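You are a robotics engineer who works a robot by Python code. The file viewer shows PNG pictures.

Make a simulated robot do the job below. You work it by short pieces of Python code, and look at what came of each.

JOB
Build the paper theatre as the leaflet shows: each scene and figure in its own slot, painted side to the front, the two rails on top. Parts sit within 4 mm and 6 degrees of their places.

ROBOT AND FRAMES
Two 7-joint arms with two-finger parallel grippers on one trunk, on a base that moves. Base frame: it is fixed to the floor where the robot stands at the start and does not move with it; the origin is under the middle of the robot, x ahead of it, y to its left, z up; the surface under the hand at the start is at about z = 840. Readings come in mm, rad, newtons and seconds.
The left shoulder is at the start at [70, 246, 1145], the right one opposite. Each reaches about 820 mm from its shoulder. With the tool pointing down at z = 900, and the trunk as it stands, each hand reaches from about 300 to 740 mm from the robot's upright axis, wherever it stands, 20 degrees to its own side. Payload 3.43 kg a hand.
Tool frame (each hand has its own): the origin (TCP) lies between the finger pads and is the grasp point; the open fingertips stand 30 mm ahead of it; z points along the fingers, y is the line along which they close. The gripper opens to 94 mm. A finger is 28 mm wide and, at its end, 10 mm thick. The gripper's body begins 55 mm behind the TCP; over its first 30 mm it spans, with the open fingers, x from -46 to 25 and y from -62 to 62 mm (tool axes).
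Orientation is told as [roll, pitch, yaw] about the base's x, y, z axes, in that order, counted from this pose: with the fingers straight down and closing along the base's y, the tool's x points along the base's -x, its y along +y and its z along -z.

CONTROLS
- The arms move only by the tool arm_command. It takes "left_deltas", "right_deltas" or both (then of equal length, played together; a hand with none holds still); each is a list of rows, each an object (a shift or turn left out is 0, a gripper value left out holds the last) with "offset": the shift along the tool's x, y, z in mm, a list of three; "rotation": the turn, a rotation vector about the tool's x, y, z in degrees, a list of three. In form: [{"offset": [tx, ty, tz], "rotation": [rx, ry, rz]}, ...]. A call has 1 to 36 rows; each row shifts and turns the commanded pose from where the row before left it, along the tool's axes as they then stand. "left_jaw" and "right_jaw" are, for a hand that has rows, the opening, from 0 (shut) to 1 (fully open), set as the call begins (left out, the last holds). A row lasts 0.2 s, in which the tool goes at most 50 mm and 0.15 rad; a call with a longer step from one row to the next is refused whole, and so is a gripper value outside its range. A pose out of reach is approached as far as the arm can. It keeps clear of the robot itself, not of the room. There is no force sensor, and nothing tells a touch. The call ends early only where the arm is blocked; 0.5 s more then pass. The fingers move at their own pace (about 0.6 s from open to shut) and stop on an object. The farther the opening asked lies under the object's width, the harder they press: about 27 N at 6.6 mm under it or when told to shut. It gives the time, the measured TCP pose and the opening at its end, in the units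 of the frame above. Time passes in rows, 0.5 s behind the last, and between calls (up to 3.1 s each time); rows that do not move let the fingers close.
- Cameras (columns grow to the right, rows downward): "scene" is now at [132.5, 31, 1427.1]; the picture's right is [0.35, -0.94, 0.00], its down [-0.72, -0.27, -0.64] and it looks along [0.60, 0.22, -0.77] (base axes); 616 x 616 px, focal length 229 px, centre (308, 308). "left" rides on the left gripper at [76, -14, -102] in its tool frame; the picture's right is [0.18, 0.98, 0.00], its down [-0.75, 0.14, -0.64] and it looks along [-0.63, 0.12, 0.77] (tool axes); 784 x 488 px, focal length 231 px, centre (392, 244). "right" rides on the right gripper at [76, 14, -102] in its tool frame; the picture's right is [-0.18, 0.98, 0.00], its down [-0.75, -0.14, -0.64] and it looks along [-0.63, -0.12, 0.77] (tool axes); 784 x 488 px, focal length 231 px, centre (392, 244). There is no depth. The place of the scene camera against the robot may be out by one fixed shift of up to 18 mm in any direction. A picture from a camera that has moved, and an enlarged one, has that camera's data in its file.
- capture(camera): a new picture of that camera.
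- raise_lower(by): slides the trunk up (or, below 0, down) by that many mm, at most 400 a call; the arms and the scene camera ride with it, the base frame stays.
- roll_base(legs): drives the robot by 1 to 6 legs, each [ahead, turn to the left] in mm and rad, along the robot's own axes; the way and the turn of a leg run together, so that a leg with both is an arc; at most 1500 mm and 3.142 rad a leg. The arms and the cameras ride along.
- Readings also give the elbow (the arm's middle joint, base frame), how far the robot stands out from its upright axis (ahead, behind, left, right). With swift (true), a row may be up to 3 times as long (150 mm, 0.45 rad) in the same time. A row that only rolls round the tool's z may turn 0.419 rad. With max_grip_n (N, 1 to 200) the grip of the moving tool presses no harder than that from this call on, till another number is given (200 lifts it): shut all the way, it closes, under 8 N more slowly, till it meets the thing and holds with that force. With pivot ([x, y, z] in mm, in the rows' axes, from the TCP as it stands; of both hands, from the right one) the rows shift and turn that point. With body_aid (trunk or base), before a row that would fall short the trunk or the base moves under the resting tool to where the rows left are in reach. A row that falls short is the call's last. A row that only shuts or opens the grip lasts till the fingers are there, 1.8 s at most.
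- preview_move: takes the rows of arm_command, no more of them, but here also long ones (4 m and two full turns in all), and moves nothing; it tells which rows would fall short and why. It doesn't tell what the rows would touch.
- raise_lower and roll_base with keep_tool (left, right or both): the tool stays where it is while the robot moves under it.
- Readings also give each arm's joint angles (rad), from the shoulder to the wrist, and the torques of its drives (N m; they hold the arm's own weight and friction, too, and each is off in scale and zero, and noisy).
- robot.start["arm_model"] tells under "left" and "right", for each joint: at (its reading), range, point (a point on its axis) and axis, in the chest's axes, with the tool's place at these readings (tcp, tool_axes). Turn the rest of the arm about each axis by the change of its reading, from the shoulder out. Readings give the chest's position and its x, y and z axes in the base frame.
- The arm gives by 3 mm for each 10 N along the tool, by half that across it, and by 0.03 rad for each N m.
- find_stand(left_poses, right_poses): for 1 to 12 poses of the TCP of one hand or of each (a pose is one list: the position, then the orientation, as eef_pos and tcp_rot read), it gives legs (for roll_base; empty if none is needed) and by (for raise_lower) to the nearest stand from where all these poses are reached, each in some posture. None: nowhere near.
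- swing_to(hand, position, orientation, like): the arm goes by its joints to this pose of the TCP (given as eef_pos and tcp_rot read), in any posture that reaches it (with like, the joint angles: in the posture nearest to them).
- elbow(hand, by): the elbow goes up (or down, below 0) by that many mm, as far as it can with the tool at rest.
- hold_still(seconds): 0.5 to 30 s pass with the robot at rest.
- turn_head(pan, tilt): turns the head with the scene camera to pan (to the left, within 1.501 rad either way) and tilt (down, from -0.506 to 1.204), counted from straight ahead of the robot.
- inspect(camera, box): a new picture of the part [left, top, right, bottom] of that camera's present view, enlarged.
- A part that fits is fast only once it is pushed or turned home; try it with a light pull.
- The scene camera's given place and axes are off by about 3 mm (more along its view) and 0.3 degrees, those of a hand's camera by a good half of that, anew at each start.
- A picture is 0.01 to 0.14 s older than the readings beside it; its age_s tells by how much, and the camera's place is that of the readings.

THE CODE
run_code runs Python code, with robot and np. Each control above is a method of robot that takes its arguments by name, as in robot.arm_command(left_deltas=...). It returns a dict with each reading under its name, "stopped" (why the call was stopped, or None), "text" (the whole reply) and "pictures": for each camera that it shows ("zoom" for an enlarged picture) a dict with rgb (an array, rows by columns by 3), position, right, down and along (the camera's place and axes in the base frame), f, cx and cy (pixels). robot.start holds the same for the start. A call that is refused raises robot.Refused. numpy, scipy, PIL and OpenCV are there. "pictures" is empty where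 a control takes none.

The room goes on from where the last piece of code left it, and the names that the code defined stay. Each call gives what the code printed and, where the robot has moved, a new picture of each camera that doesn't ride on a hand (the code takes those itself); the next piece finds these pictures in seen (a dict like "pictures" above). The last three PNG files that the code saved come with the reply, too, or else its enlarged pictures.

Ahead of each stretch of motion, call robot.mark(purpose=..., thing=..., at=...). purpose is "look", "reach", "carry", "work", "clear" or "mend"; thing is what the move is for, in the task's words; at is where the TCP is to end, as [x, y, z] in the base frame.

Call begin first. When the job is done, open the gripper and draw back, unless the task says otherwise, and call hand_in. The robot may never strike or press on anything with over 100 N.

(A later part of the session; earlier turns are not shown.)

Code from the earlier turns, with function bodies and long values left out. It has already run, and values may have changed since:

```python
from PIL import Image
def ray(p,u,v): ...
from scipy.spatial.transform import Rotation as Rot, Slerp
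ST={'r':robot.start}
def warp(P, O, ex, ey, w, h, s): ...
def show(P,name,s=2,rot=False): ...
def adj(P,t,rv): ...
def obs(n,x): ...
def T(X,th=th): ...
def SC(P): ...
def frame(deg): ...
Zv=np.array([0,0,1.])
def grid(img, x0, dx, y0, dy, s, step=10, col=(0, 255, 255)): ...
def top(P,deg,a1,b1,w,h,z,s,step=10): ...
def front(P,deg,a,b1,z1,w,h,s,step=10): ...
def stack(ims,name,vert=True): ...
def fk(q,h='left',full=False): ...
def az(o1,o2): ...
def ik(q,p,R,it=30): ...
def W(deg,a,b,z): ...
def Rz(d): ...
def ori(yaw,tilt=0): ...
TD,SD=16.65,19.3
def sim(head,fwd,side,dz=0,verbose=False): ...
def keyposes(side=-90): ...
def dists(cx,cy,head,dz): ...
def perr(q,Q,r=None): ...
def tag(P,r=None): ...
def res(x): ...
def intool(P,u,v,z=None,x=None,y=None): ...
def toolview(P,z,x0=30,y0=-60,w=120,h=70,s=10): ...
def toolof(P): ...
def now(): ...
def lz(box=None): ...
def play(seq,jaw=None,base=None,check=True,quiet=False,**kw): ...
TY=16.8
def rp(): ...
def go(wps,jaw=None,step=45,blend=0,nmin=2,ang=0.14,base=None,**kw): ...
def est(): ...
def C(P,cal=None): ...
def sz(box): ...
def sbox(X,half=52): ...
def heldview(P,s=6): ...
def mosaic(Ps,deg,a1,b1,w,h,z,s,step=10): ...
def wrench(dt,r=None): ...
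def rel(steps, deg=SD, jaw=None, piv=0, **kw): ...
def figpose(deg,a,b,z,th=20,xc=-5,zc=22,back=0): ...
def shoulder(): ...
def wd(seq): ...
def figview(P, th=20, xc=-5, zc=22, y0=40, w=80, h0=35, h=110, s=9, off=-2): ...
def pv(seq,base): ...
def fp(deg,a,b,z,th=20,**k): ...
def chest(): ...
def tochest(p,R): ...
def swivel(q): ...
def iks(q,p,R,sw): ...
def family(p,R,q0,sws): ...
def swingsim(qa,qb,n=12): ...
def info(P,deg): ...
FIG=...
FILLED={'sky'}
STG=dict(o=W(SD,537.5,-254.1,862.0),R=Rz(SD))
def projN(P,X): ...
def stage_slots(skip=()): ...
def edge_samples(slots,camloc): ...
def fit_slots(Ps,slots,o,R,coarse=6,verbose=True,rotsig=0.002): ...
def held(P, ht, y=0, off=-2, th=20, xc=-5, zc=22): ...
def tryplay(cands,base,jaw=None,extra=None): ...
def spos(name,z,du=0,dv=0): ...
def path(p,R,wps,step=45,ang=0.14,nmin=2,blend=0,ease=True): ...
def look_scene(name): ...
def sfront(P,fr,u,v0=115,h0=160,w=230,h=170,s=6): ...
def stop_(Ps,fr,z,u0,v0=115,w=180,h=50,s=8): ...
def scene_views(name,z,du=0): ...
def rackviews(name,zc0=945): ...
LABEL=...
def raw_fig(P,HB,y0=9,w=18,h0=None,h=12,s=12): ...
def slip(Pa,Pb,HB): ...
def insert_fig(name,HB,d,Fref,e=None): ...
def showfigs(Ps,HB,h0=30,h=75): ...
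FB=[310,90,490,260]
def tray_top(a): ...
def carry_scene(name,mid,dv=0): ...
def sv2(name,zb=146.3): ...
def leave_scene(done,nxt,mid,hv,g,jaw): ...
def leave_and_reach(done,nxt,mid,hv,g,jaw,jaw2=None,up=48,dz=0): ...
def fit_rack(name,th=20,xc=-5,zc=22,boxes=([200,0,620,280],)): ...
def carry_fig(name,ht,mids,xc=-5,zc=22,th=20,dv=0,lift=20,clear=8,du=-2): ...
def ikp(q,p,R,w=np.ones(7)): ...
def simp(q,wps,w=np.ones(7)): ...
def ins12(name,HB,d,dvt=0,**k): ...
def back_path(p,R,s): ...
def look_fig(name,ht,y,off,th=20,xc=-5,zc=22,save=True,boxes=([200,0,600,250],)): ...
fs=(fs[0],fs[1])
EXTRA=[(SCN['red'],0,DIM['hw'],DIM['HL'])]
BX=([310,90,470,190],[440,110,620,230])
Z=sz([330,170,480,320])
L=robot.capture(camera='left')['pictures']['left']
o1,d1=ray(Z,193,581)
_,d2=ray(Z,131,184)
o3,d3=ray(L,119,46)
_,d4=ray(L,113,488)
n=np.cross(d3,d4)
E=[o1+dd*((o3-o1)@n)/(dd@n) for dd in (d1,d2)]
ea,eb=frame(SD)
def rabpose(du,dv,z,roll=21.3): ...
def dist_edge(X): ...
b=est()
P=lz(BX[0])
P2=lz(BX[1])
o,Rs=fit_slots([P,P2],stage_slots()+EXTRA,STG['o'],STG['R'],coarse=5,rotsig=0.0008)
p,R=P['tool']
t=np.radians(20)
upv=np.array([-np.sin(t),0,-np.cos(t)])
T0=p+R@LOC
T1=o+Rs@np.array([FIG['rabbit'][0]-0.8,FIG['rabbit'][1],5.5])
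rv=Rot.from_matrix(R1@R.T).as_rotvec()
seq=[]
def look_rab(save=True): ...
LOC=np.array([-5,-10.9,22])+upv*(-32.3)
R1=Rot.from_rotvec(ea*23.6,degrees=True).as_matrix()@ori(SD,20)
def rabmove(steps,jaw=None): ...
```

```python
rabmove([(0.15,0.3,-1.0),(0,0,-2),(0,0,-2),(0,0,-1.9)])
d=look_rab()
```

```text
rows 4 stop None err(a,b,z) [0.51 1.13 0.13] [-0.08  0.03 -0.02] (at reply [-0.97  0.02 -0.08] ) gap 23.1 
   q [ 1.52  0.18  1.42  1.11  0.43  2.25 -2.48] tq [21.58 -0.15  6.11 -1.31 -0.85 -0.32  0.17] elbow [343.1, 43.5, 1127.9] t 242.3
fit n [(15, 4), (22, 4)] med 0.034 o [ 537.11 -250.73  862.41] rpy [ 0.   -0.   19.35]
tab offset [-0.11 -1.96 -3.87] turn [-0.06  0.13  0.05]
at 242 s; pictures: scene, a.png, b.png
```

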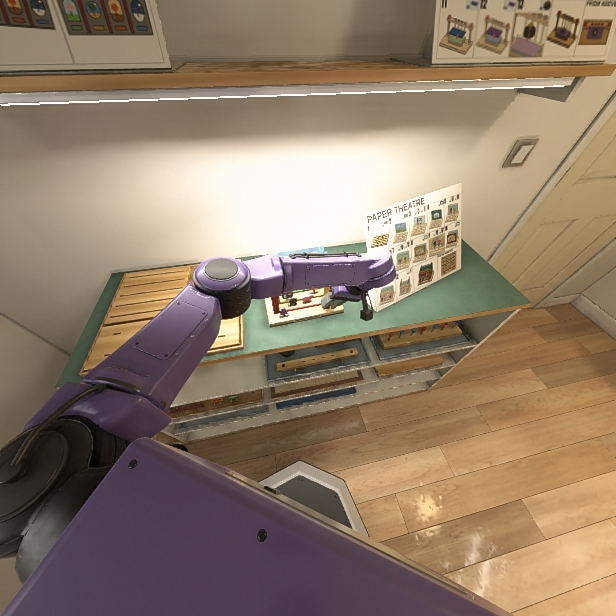

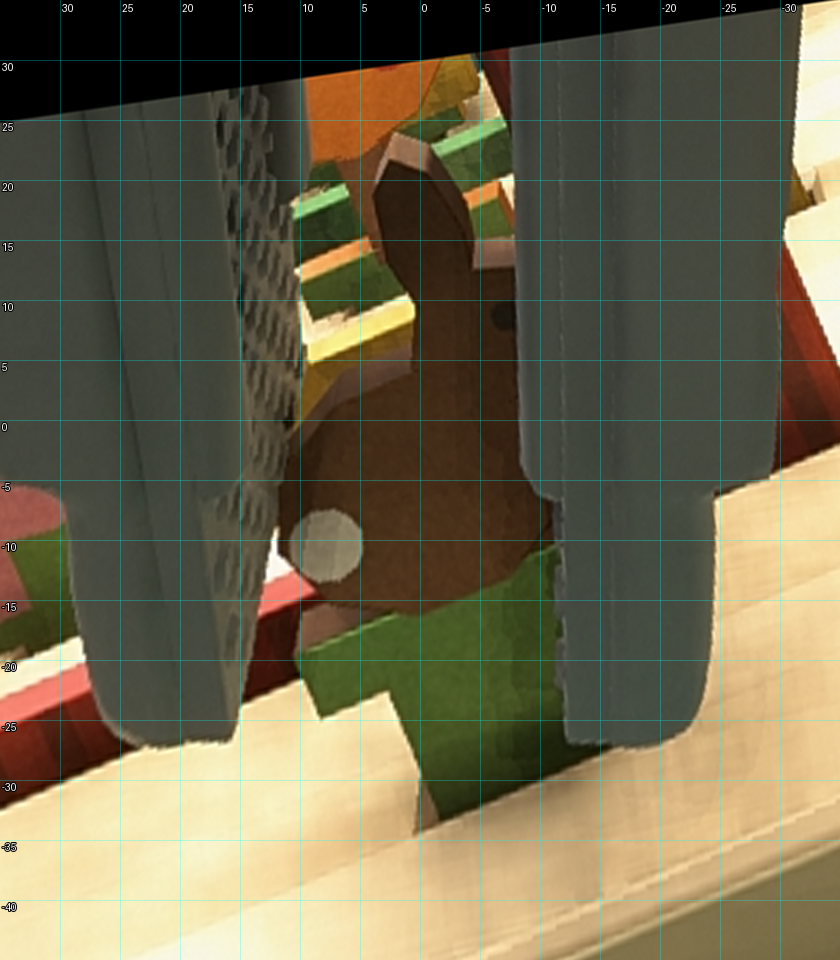

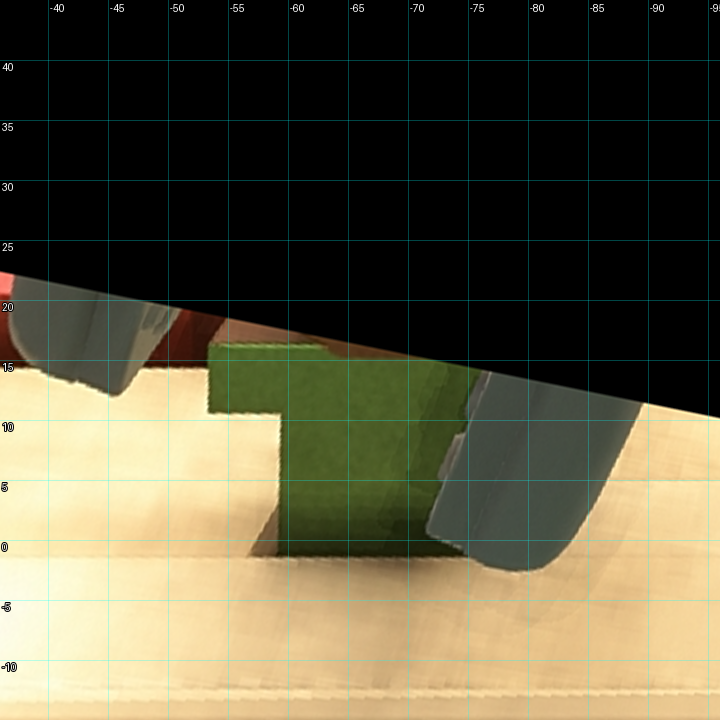

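```python
rabmove([(0,-0.3,-1.4),(0,0,-1.4),(0,0,-1.3)])
STG['o']=W(SD,537.3,-254,861.8)
d=look_rab()
```

```text
rows 3 stop None err(a,b,z) [ 0.5  -0.43 -1.44] [-0.02 -0.09 -0.16] (at reply [-1.41 -0.36 -1.91] ) gap 23.1 
   q [ 1.51  0.18  1.42  1.11  0.43  2.24 -2.48] tq [20.93  0.53  6.02 -1.05 -0.35  0.13  0.16] elbow [344.2, 44.6, 1126.7] t 243.3
fit n [(13, 4), (22, 4)] med 0.046 o [ 536.67 -252.16  861.64] rpy [ 0.   -0.   19.23]
tab offset [ 0.32 -2.01 -8.72] turn [-0.04  0.05  0.02]
at 243 s; pictures: scene, a.png, b.png
```

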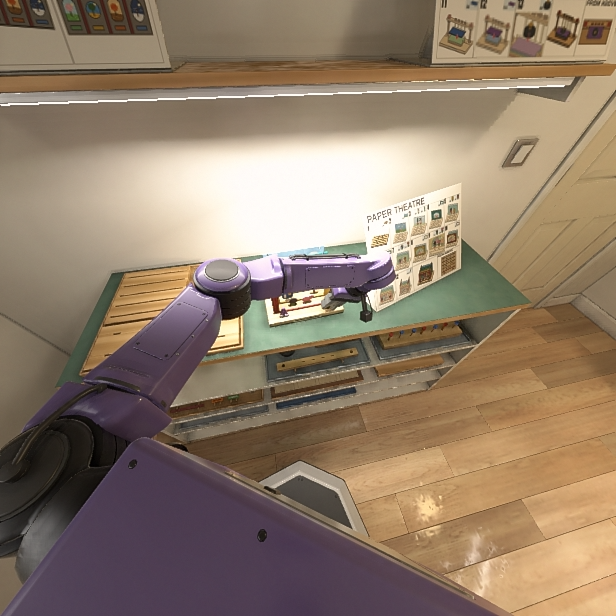

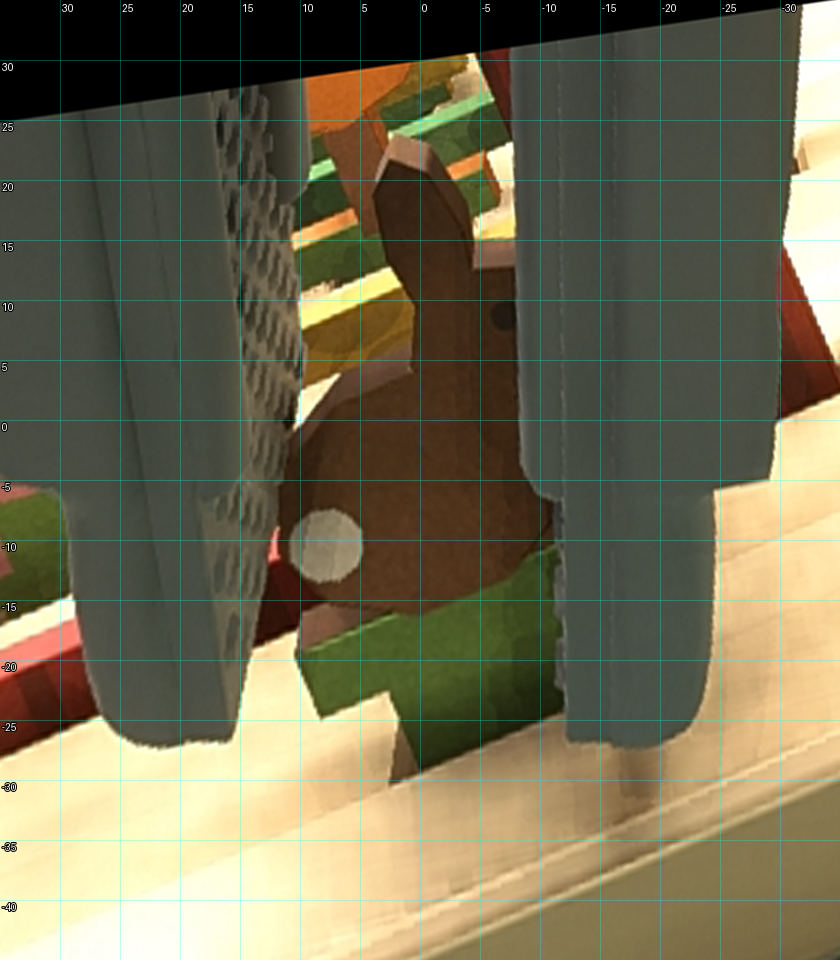

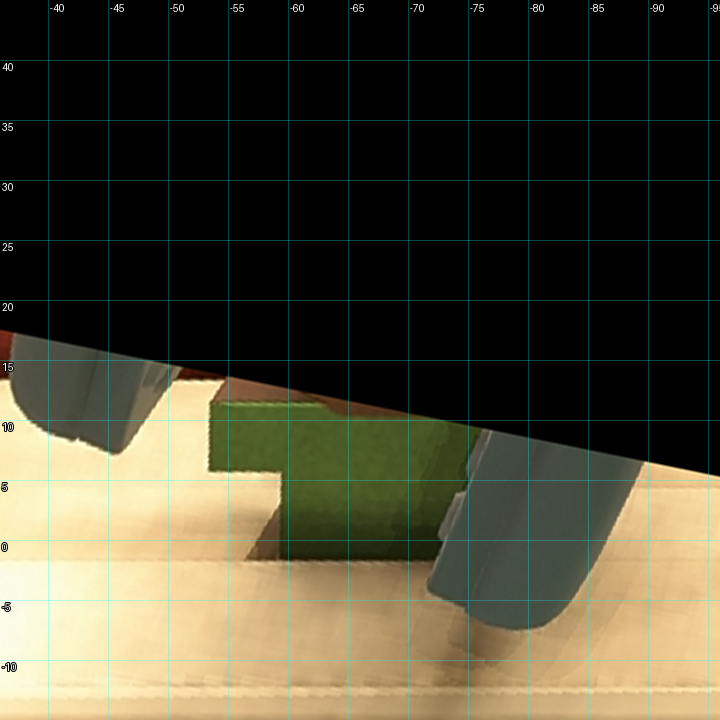

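```python
p,R=est()
robot.mark(purpose='clear',thing=LABEL['rabbit'],at=list(map(float,p-R[:,2]*45)))
rel([(0,0,0.4)],jaw=33.5,check=False)
STG['o']=W(SD,537.3,-254,861.8)
d=look_rab()
```

```text
rows 1 stop None err(a,b,z) [ 1.11  0.07 -0.73] [ 0.06  0.04 -0.03] (at reply [-0.83  0.1  -1.14] ) gap 33.1 
   q [ 1.51  0.18  1.42  1.11  0.43  2.24 -2.48] tq [22.99 -0.46  6.32 -1.2  -0.47  0.11  0.08] elbow [343.0, 41.6, 1122.9] t 243.9
fit n [(14, 2), (23, 0)] med 0.042 o [ 536.85 -254.47  861.55] rpy [-0.    0.   19.19]
tab offset [ 0.29  0.37 -9.21] turn [-0.02  0.1   0.09]
at 244 s; pictures: scene, a.png, b.png
```

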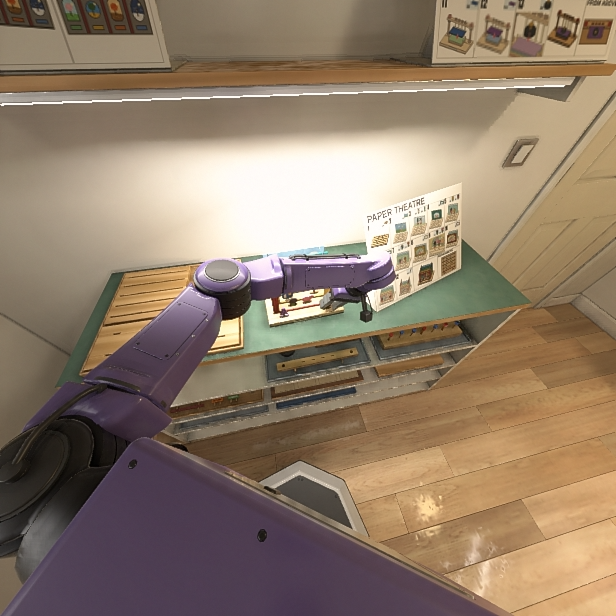

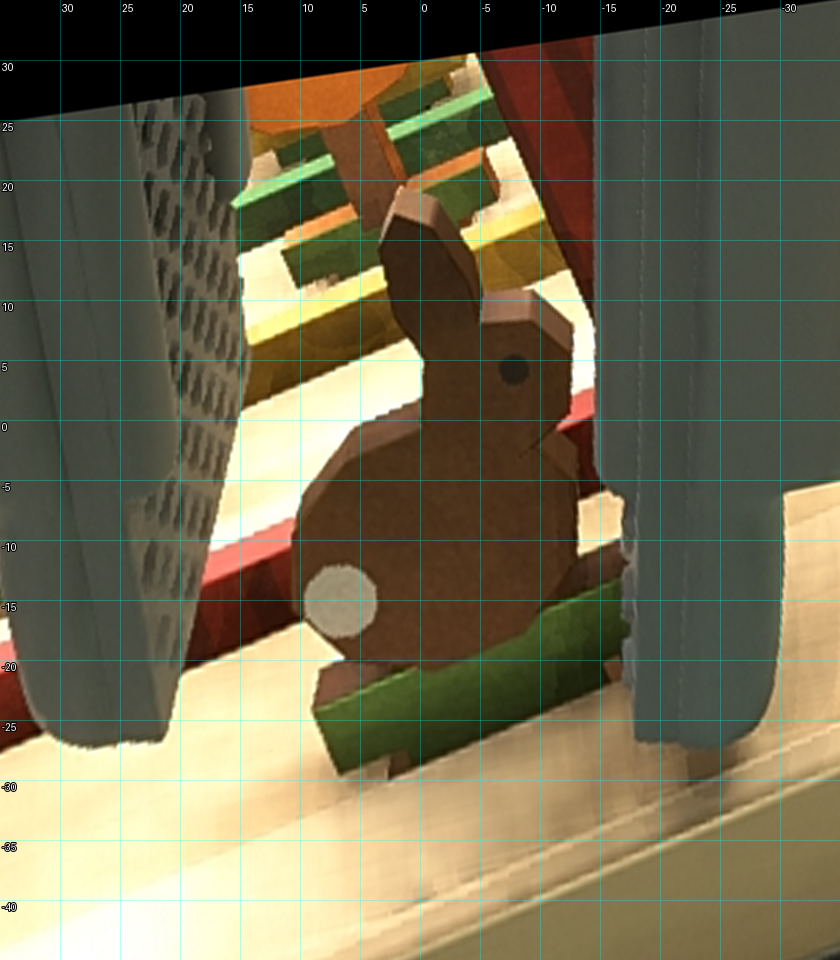

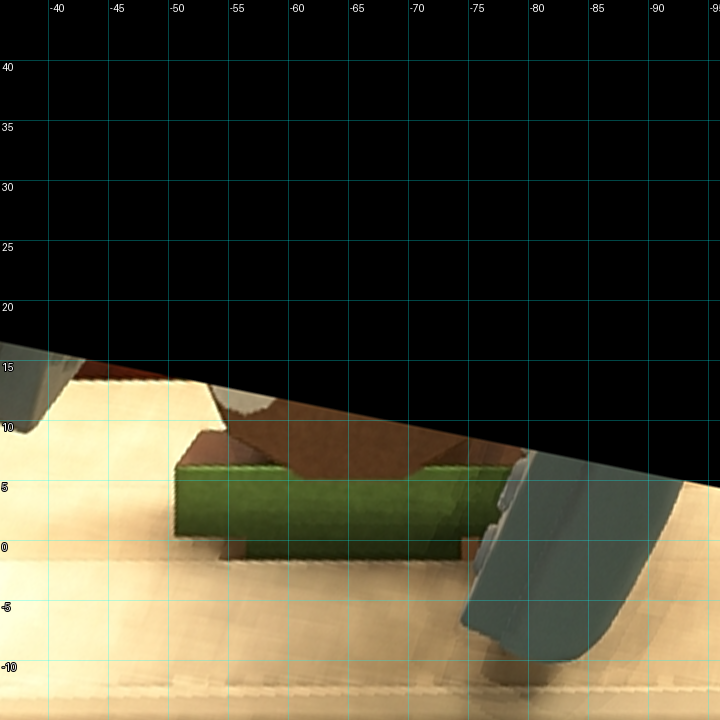

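```python
FILLED.add('rabbit')
Z=sz([392,268,440,306]);Image.fromarray(Z['rgb']).resize((1100,int(1100*Z['rgb'].shape[0]/Z['rgb'].shape[1])),Image.LANCZOS).save('a.png')
L=robot.capture(camera='left')['pictures']['left'];Image.fromarray(L['rgb']).save('b.png')
Z2=sz([180,250,250,320]);Image.fromarray(Z2['rgb']).save('c.png')
```

```text
at 244 s; pictures: a.png, b.png, c.png
```

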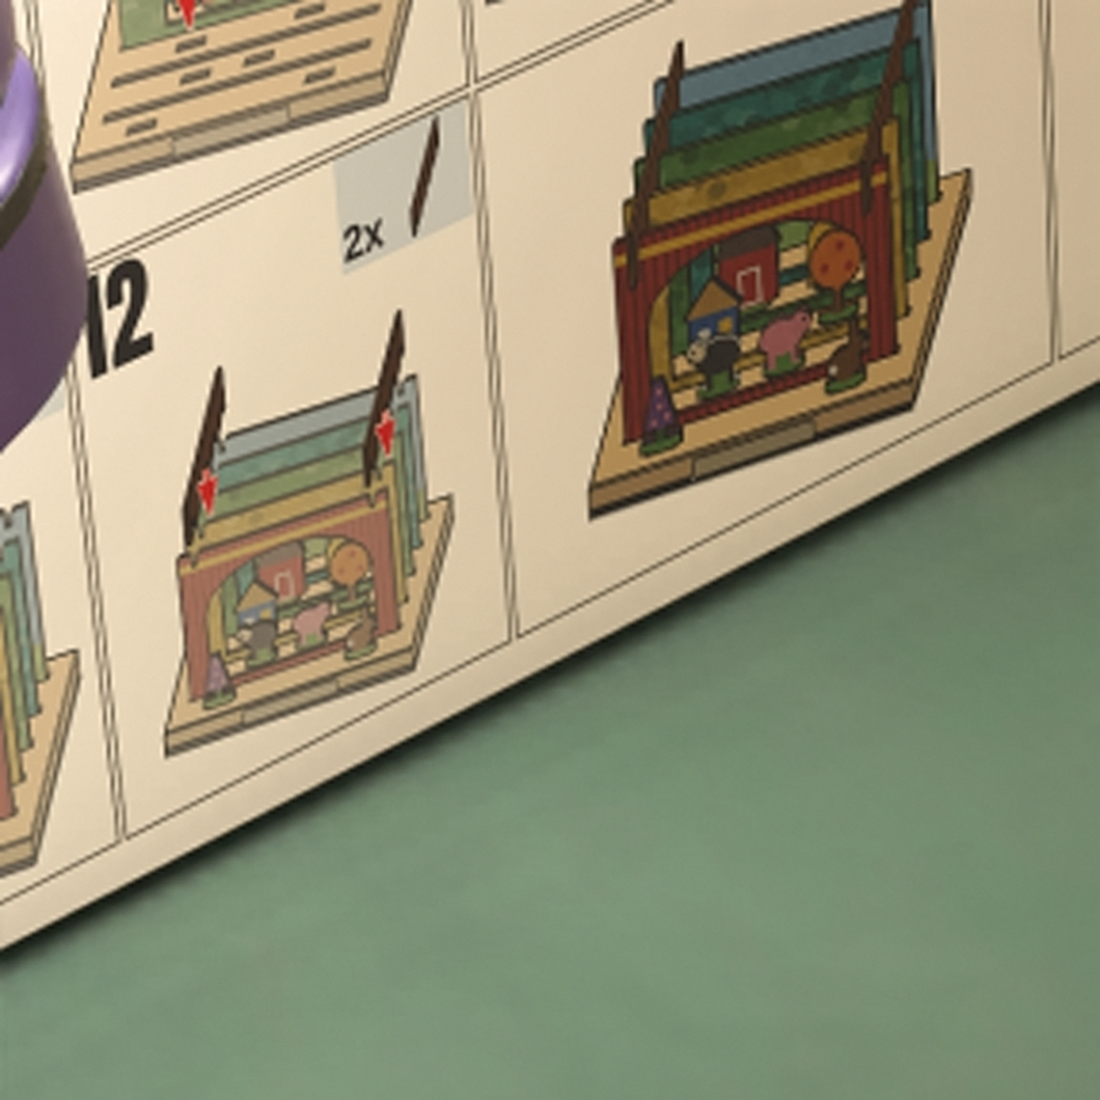

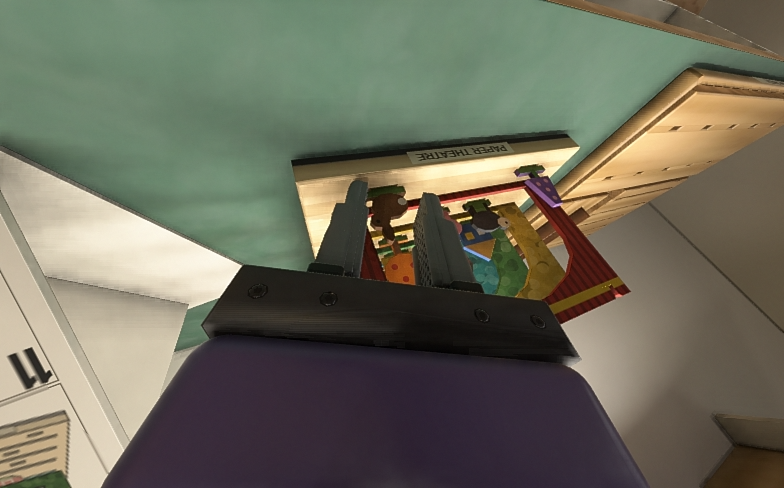

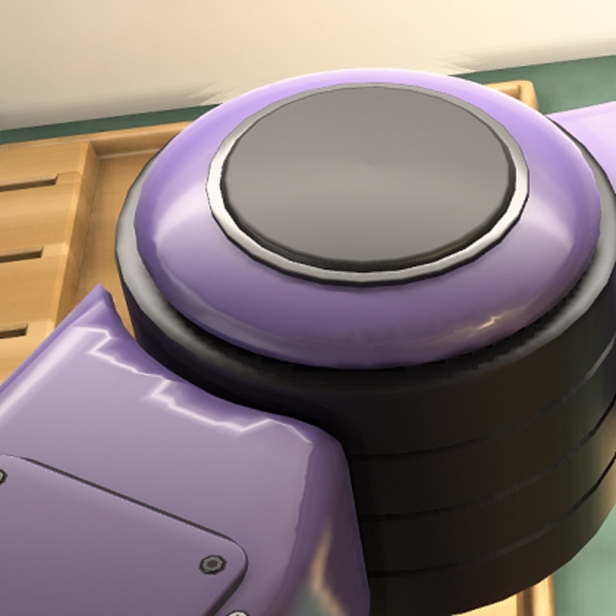

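```python
LABEL['rail']='rail'
def railpose(deg,a,b,ztop,th=20,back=0,ov=10):
    R=ori(deg,th);return W(deg,a,b,ztop-ov)-R@np.array([0,0,30+back]),R
g=railpose(TY,656,25.7,880);hv=railpose(TY,656,25.7,880,back=38)
b=est();p,R=b;ax=-R[:,2]
c0=[(p+ax*k,R) for k in (3,8,16,26,38)]
mid=[(W(SD,415,-310,958),Rot.from_rotvec(ea*12,degrees=True).as_matrix()@ori(SD,20)),(W(TY,432,-120,965),ori(TY,20)),(W(TY,520,10,960),ori(TY,20))]
cs=[c0+path(*c0[-1],mid+[hv],blend=20,step=s) for s in (45,34)]
fut=[g,railpose(TY,656,26,1045),railpose(SD,560,-200,1045),railpose(SD,546,-339,1030),railpose(SD,546,-339,996)]
print([pv(c+fut,b) for c in cs],wd(fut))
print(np.array([T(x,np.radians(SD)) for x,_ in cs[0]]).round())
```

```text
['every row is in reach', 'every row is in reach'] [504, 508, 492, 569, 565]
[[ 440. -332.  906.]
 [ 438. -333.  910.]
 [ 435. -336.  917.]
 [ 432. -340.  926.]
 [ 428. -345.  936.]
 [ 423. -331.  945.]
 [ 416. -299.  958.]
 [ 419. -255.  960.]
 [ 422. -211.  962.]
 [ 424. -168.  964.]
 [ 436. -126.  964.]
 [ 462.  -91.  963.]
 [ 488.  -55.  962.]
 [ 515.  -21.  960.]
 [ 556.   -9.  952.]
 [ 598.   -5.  942.]
 [ 622.   -3.  937.]
 [ 631.   -2.  934.]
 [ 633.   -2.  934.]]
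at 244 s; pictures: scene
```

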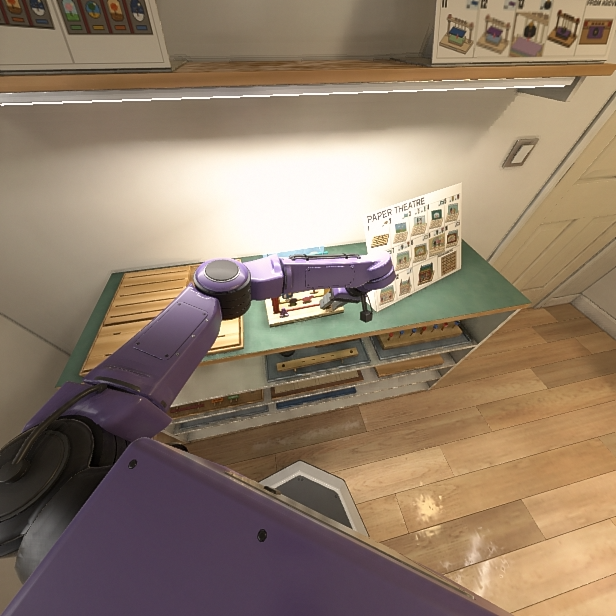

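```python
robot.mark(purpose='reach',thing='rail',at=list(map(float,g[0])))
tryplay(cs,b)
q0=np.array(ST['r']['left_joint angles']);print(swivel(q0),ST['r']['text'].count('out of reach'))
RA=lz([250,0,560,170]);RB=lz([270,120,520,290]);info(RA,TY)
mosaic([RA,RB],TY,770,110,120,220,880,5.5).save('a.png')
SA=sz(sbox(STG['o']+STG['R']@np.array([-50,0,45]),60))
sfront(SA,fs,-85,v0=110,h0=70,w=220,h=90,s=6.5).save('b.png')
Z2=sz([185,252,245,312]);Image.fromarray(Z2['rgb']).save('c.png')
```

```text
rows 19 stop None err(a,b,z) [0.07 3.36 1.42] [0.12 0.2  0.14] (at reply [-1.54  2.72  1.8 ] ) gap 33.1 
   q [ 1.31  1.3   1.8   1.56  0.78  1.57 -2.75] tq [14.55  1.98  8.14 -0.42 -0.49 -0.39  0.15] elbow [230.3, 328.8, 1126.1] t 248.2
92.13193046119248 0
tcp [632.74  29.06 935.31] cam [ 525.6    13.99 1005.22] rpy [  0.12 -19.8   16.9 ] [  0.23 -19.77  16.73]
at 248 s; pictures: scene, a.png, b.png, c.png
```

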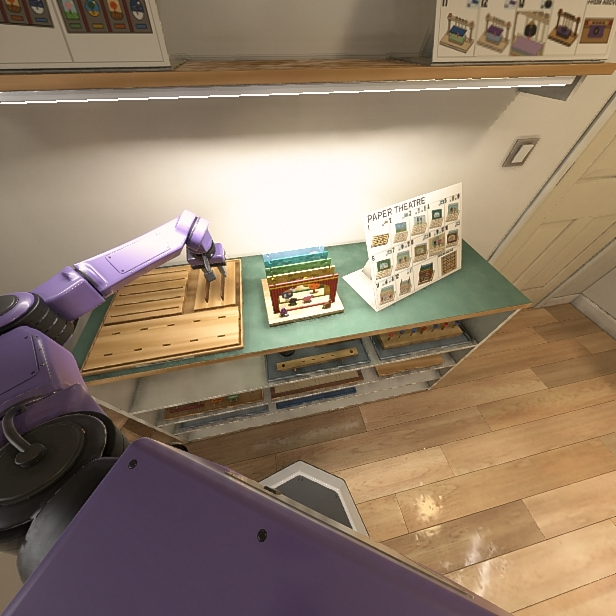

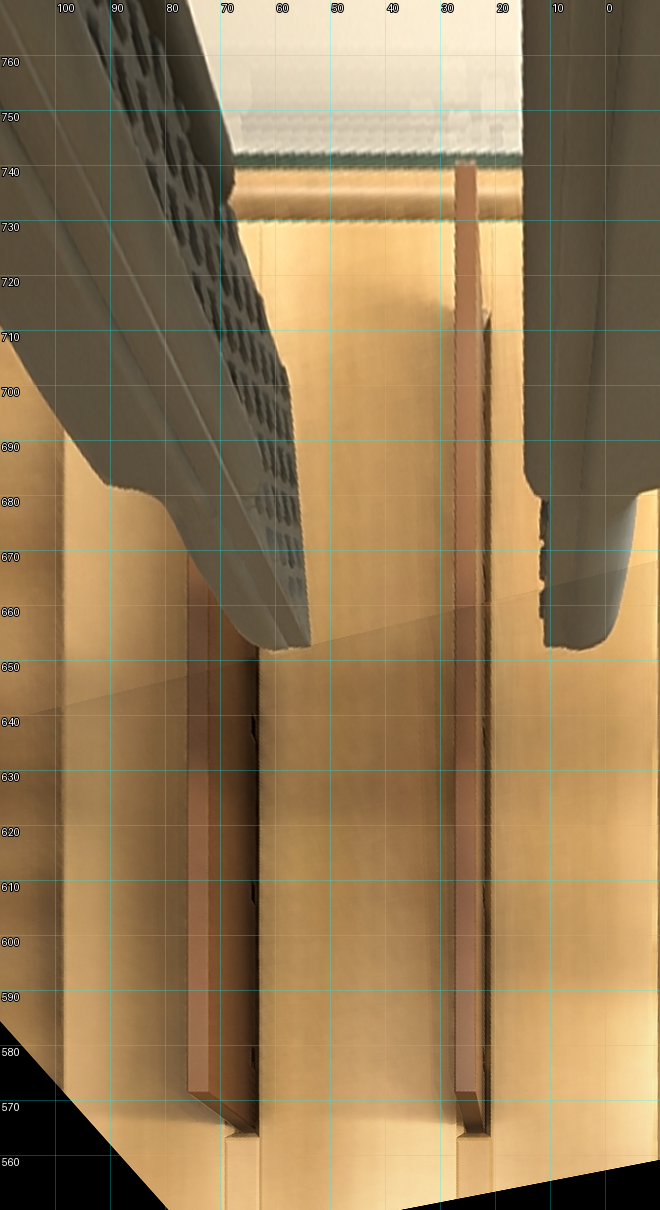

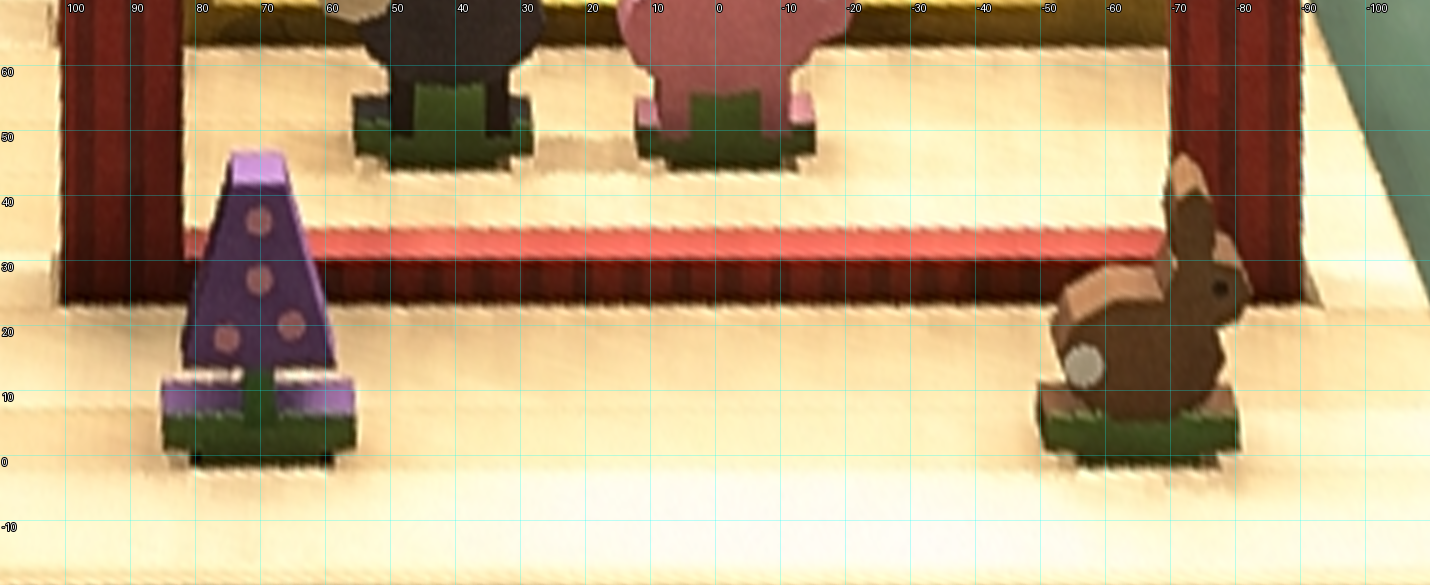

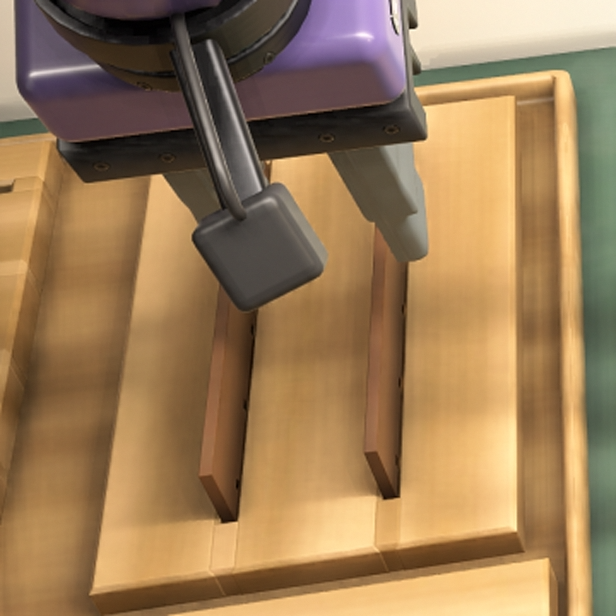

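```python
go([railpose(TY,650.3,25.6,876.4,ov=10.3)],jaw=20,step=14,base=RA['tool'])
RA=lz([250,0,560,170]);RB=lz([270,120,520,290]);info(RA,TY)
mosaic([RA,RB],TY,770,110,120,220,876.4,5.5).save('a.png')
Image.fromarray(lz([270,0,520,290])['rgb']).save('b.png')
```

```text
rows 5 stop None err(a,b,z) [ 0.5  -0.65  0.93] [ 0.14 -0.34  0.2 ] (at reply [-0.01 -1.89  0.21] ) gap 20.0 
   q [ 1.25  1.26  1.76  1.5   0.8   1.44 -2.68] tq [15.02  2.48  7.9  -0.46 -0.43 -0.38  0.16] elbow [239.0, 325.6, 1115.3] t 249.5
tcp [640.55  24.96 895.23] cam [532.78   9.74 964.12] rpy [  0.15 -20.34  16.95] [  0.06 -20.23  16.9 ]
at 250 s; pictures: scene, a.png, b.png
```

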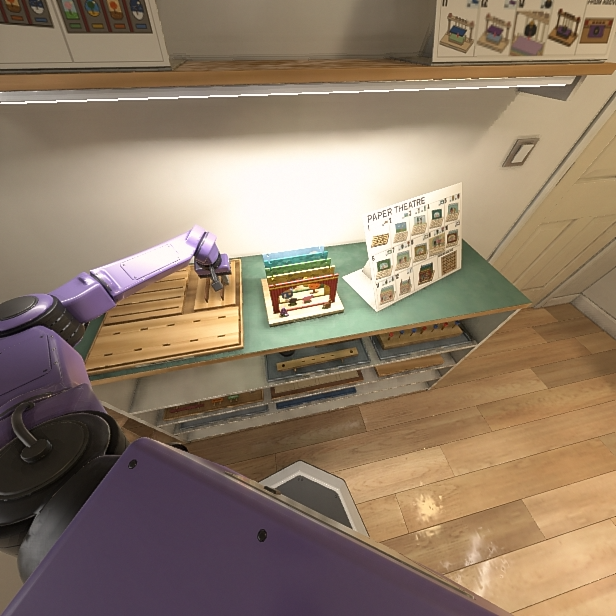

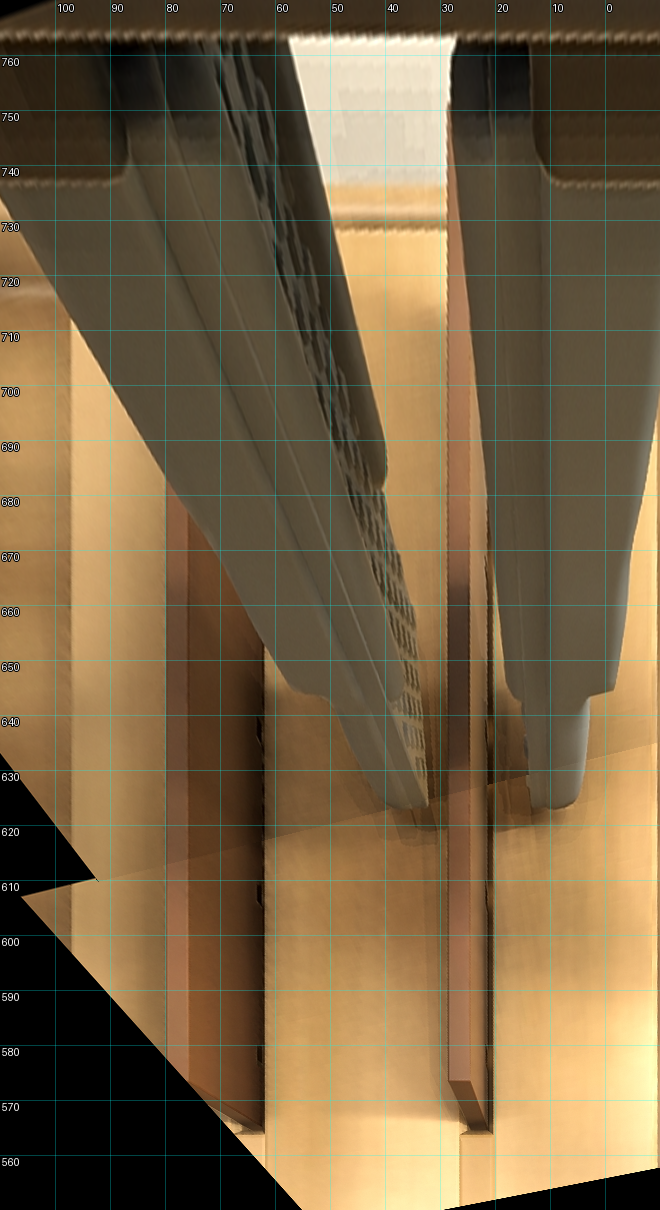

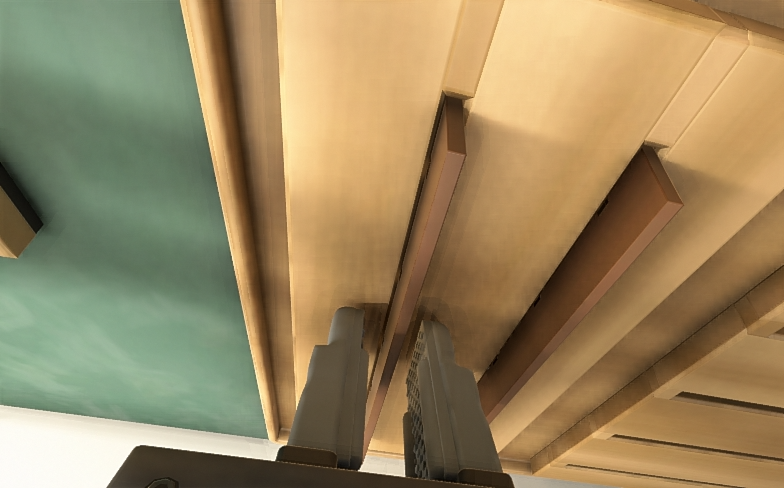

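```python
rel([(-1.5,1.0,0.6)],deg=TY,check=False)
rel([(0,0,0)],deg=TY,jaw=0,check=False)
RA=lz([330,0,520,120]);RB=lz([300,90,490,210]);info(RA,TY)
mosaic([RA,RB],TY,650,90,80,100,878.5,11).save('a.png')
ea_,eb_=frame(TY)
def side(P,deg,b,a0,z1,w,h,s,step=5):
    ea,eb=frame(deg);return grid(warp(C(P),ea*a0+eb*b+Zv*z1,ea,-Zv,w,h,s),a0,1,z1,-1,s,step)
side(RA,TY,74.2,560,890,110,45,11).save('b.png')
```

```text
rows 1 stop None err(a,b,z) [1.2  0.72 1.86] [ 0.06 -0.21 -0.05] (at reply [-1.75 -0.79  0.44] ) gap 20.0 
   q [ 1.25  1.26  1.76  1.52  0.79  1.45 -2.68] tq [15.87  3.11  7.98 -0.13 -0.44 -0.2   0.15] elbow [237.4, 328.9, 1115.8] t 250.3
rows 1 stop None err(a,b,z) [1.52 0.8  0.72] [ 0.06 -0.14 -0.04] (at reply [-1.48 -0.75 -0.71] ) gap 3.0 
   q [ 1.25  1.26  1.76  1.52  0.79  1.44 -2.68] tq [15.32  2.57  8.16 -0.2  -0.35 -0.31  0.12] elbow [237.4, 328.9, 1115.8] t 250.8
tcp [640.04  26.13 897.34] cam [532.05  11.11 965.91] rpy [  0.18 -20.5   16.82] [  0.06 -20.23  16.79]
at 251 s; pictures: scene, a.png, b.png
```

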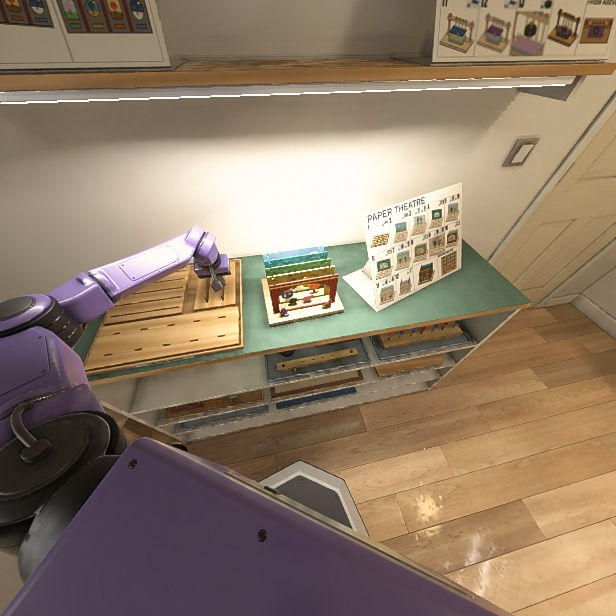

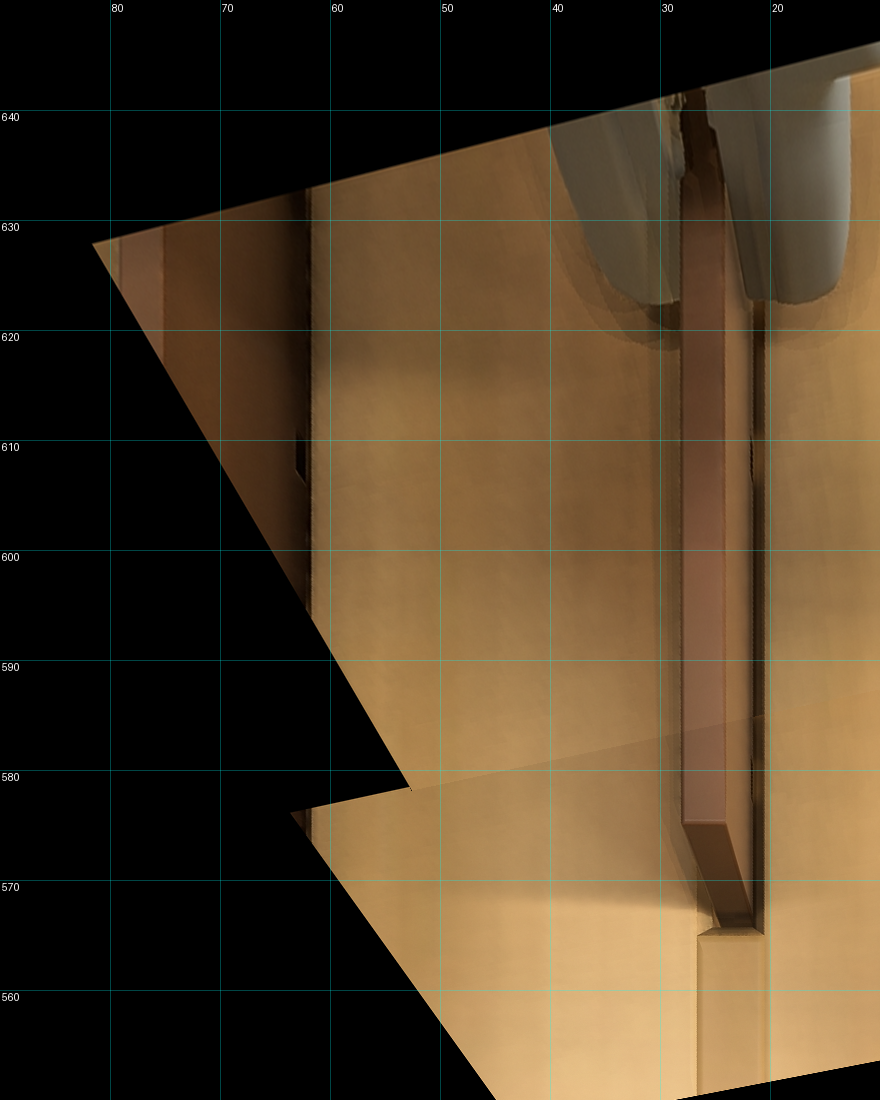

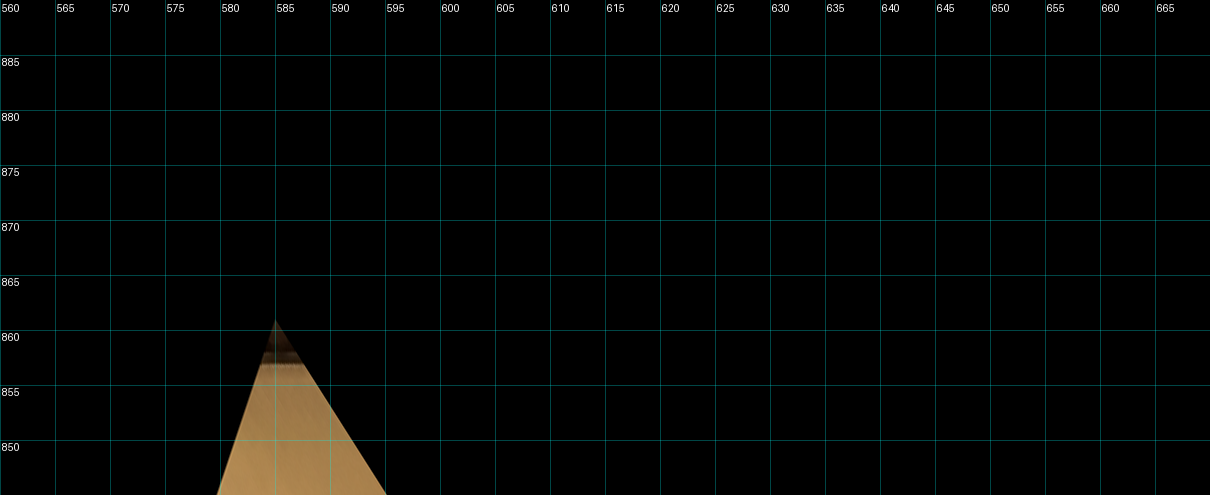

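```python
RC=lz([400,20,560,170]);RC['rgb']=np.clip(RC['rgb'].astype(float)*1.6,0,255).astype('u1')
side(RC,TY,74.2,560,890,120,42,12).save('b.png')
RD=lz([380,10,540,130]);mosaic([RD],TY,600,90,80,45,879,16).save('a.png')
```

```text
at 251 s; pictures: b.png, a.png
```

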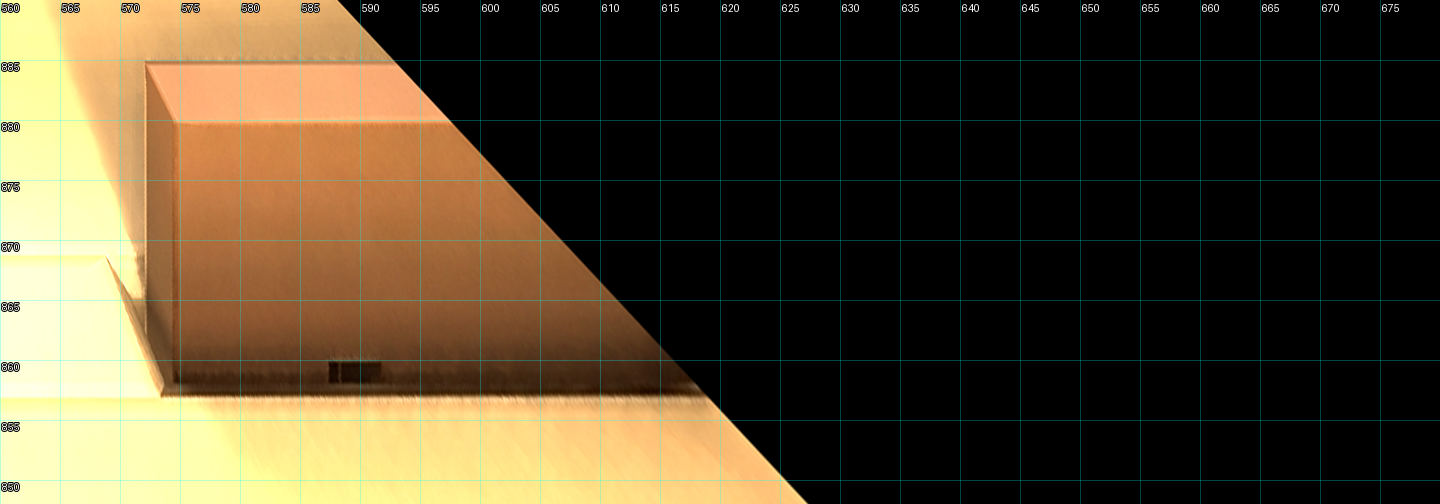

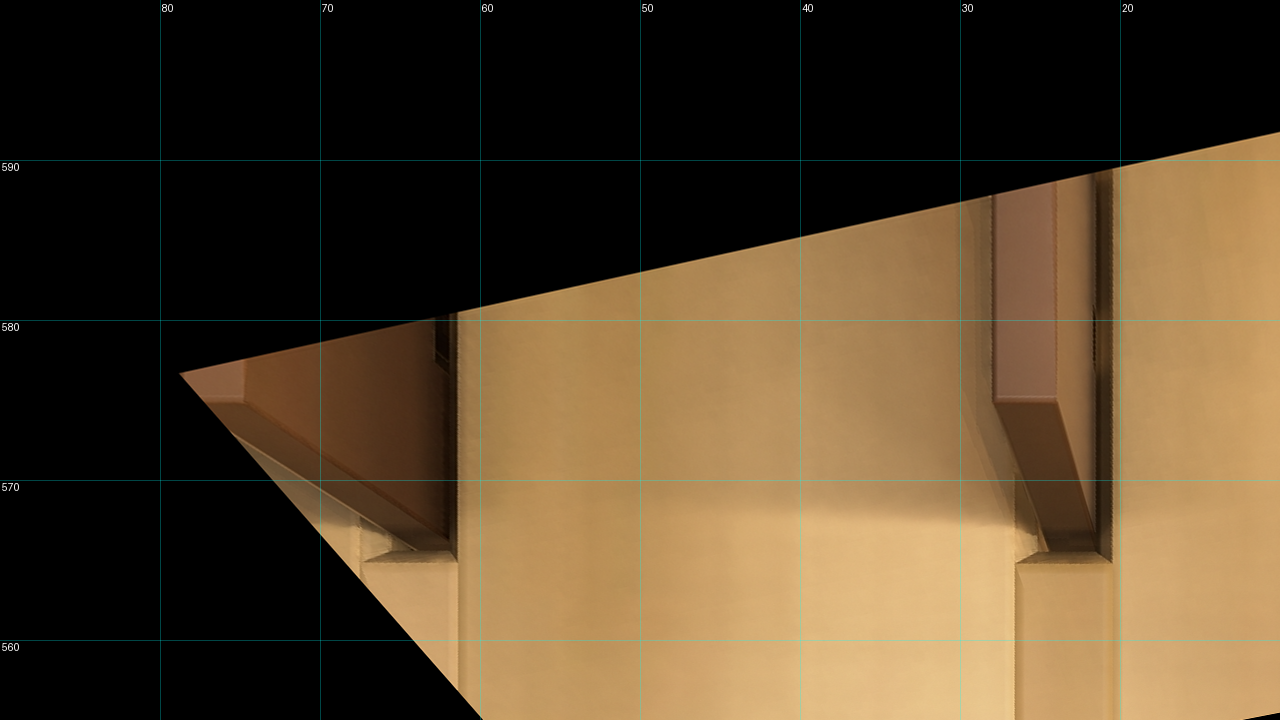

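```python
def setrail(P,C_,yaw=TY,pitchfix=0):
    p,R=P['tool'];Rr=Rz(yaw)@Rot.from_rotvec([0,pitchfix,0],degrees=True).as_matrix()
    return R.T@(C_-p),R.T@Rr
RL=setrail(RA,W(TY,661.4,25.9,880.1),pitchfix=-0.1);print(RL[0])
def tool_for(C_,Rr):
    R=Rr@RL[1].T;return C_-R@RL[0],R
STG['o']=W(SD,537.3,-254,861.8);STG['R']=Rz(SD)
def srail(v,h,du=0): return tool_for(STG['o']+STG['R']@np.array([9+du,v,h]),STG['R'])
b=est();p,R=b
robot.mark(purpose='carry',thing='rail',at=list(map(float,srail(-84.6,130)[0])))
mid=[tool_for(W(TY,655,20,985),Rz(TY)),tool_for(W(TY,630,-55,1036),Rz(TY)),srail(-60,173),srail(-84.6,162)]
cs=[path(p,R,[(p+Zv*16,R)],step=8,ease=False)+path(p+Zv*16,R,mid,blend=20,step=s) for s in (45,34)]
print(np.array([T(x+r_@RL[0],np.radians(SD)) for x,r_ in cs[0]]).round())
print([pv(c+[srail(-84.6,130)],b) for c in cs])
```

```text
[-13.97  -0.31  23.62]
[[ 660.   -4.  887.]
 [ 660.   -4.  895.]
 [ 659.   -5.  921.]
 [ 656.   -7.  965.]
 [ 648.  -29.  999.]
 [ 634.  -63. 1022.]
 [ 621. -101. 1036.]
 [ 606. -142. 1036.]
 [ 592. -183. 1035.]
 [ 578. -223. 1035.]
 [ 564. -264. 1035.]
 [ 550. -305. 1034.]
 [ 546. -328. 1029.]
 [ 546. -337. 1025.]
 [ 546. -339. 1024.]]
['every row is in reach', 'every row is in reach']
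at 251 s; pictures: scene
```

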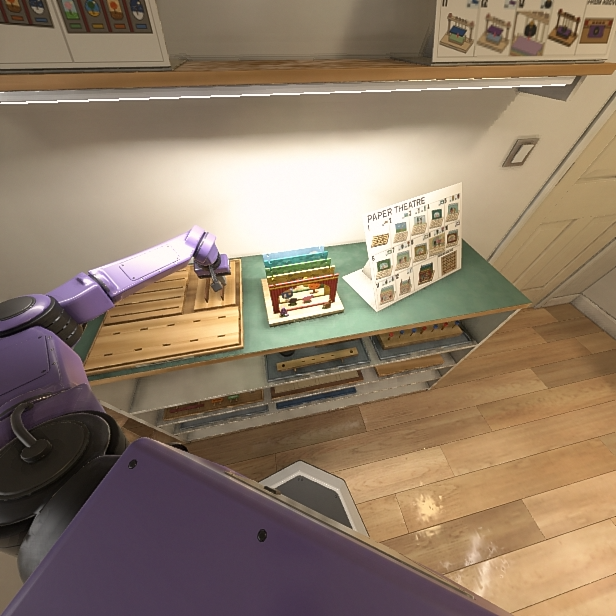

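```python
tryplay(cs,b)
def railframe(P):
    p,R=P['tool'];return p+R@RL[0],R@RL[1]
def look_rail(D=None,vt=-84.6):
    global RA,RB
    RA=lz([320,0,520,125]);RB=lz([300,100,500,225])
    c,Rr=railframe(RA);loc=STG['R'].T@(c-STG['o']);print('by readings: rail centre',loc-[9,vt,0],'turn',Rot.from_matrix(STG['R'].T@Rr).as_rotvec(degrees=True))
    D=loc[2]-120 if D is None else D
    # plane level with the scene tops, axes of the rail
    yaw=np.degrees(np.arctan2(Rr[1,0],Rr[0,0]));Q=Rz(yaw);ims=[]
    for P in (RA,RB):
        ims.append(np.asarray(warp(C(P),c+Q@np.array([10,25,-D]),-Q[:,1],-Q[:,0],50,100,11)).astype(int))
    im=np.where((ims[0].sum(2,keepdims=True)>0),ims[0],ims[1]).astype('u1')
    grid(im,25,-1,10,-1,11,5).save('a.png');print('D',D)
    return c,Rr
c_,Rr_=look_rail()
SA=sz(sbox(STG['o']+STG['R']@np.array([9,-85,135]),45));Image.fromarray(SA['rgb']).save('b.png')
```

```text
rows 15 stop None err(a,b,z) [ 1.14 -0.6  -0.27] [-0.24 -0.01 -0.2 ] (at reply [-0.68 -0.78  0.83] ) gap 3.0 
   q [ 1.61  0.37  1.72  1.13  0.5   2.04 -2.51] tq [22.97 -0.08  6.93 -0.41 -0.53 -0.37  0.14] elbow [348.8, 98.6, 1164.7] t 254.2
by readings: rail centre [  1.12  -0.78 161.73] turn [-0.24 -0.01 -0.2 ]
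D 41.7337267685358
at 254 s; pictures: scene, a.png, b.png
```

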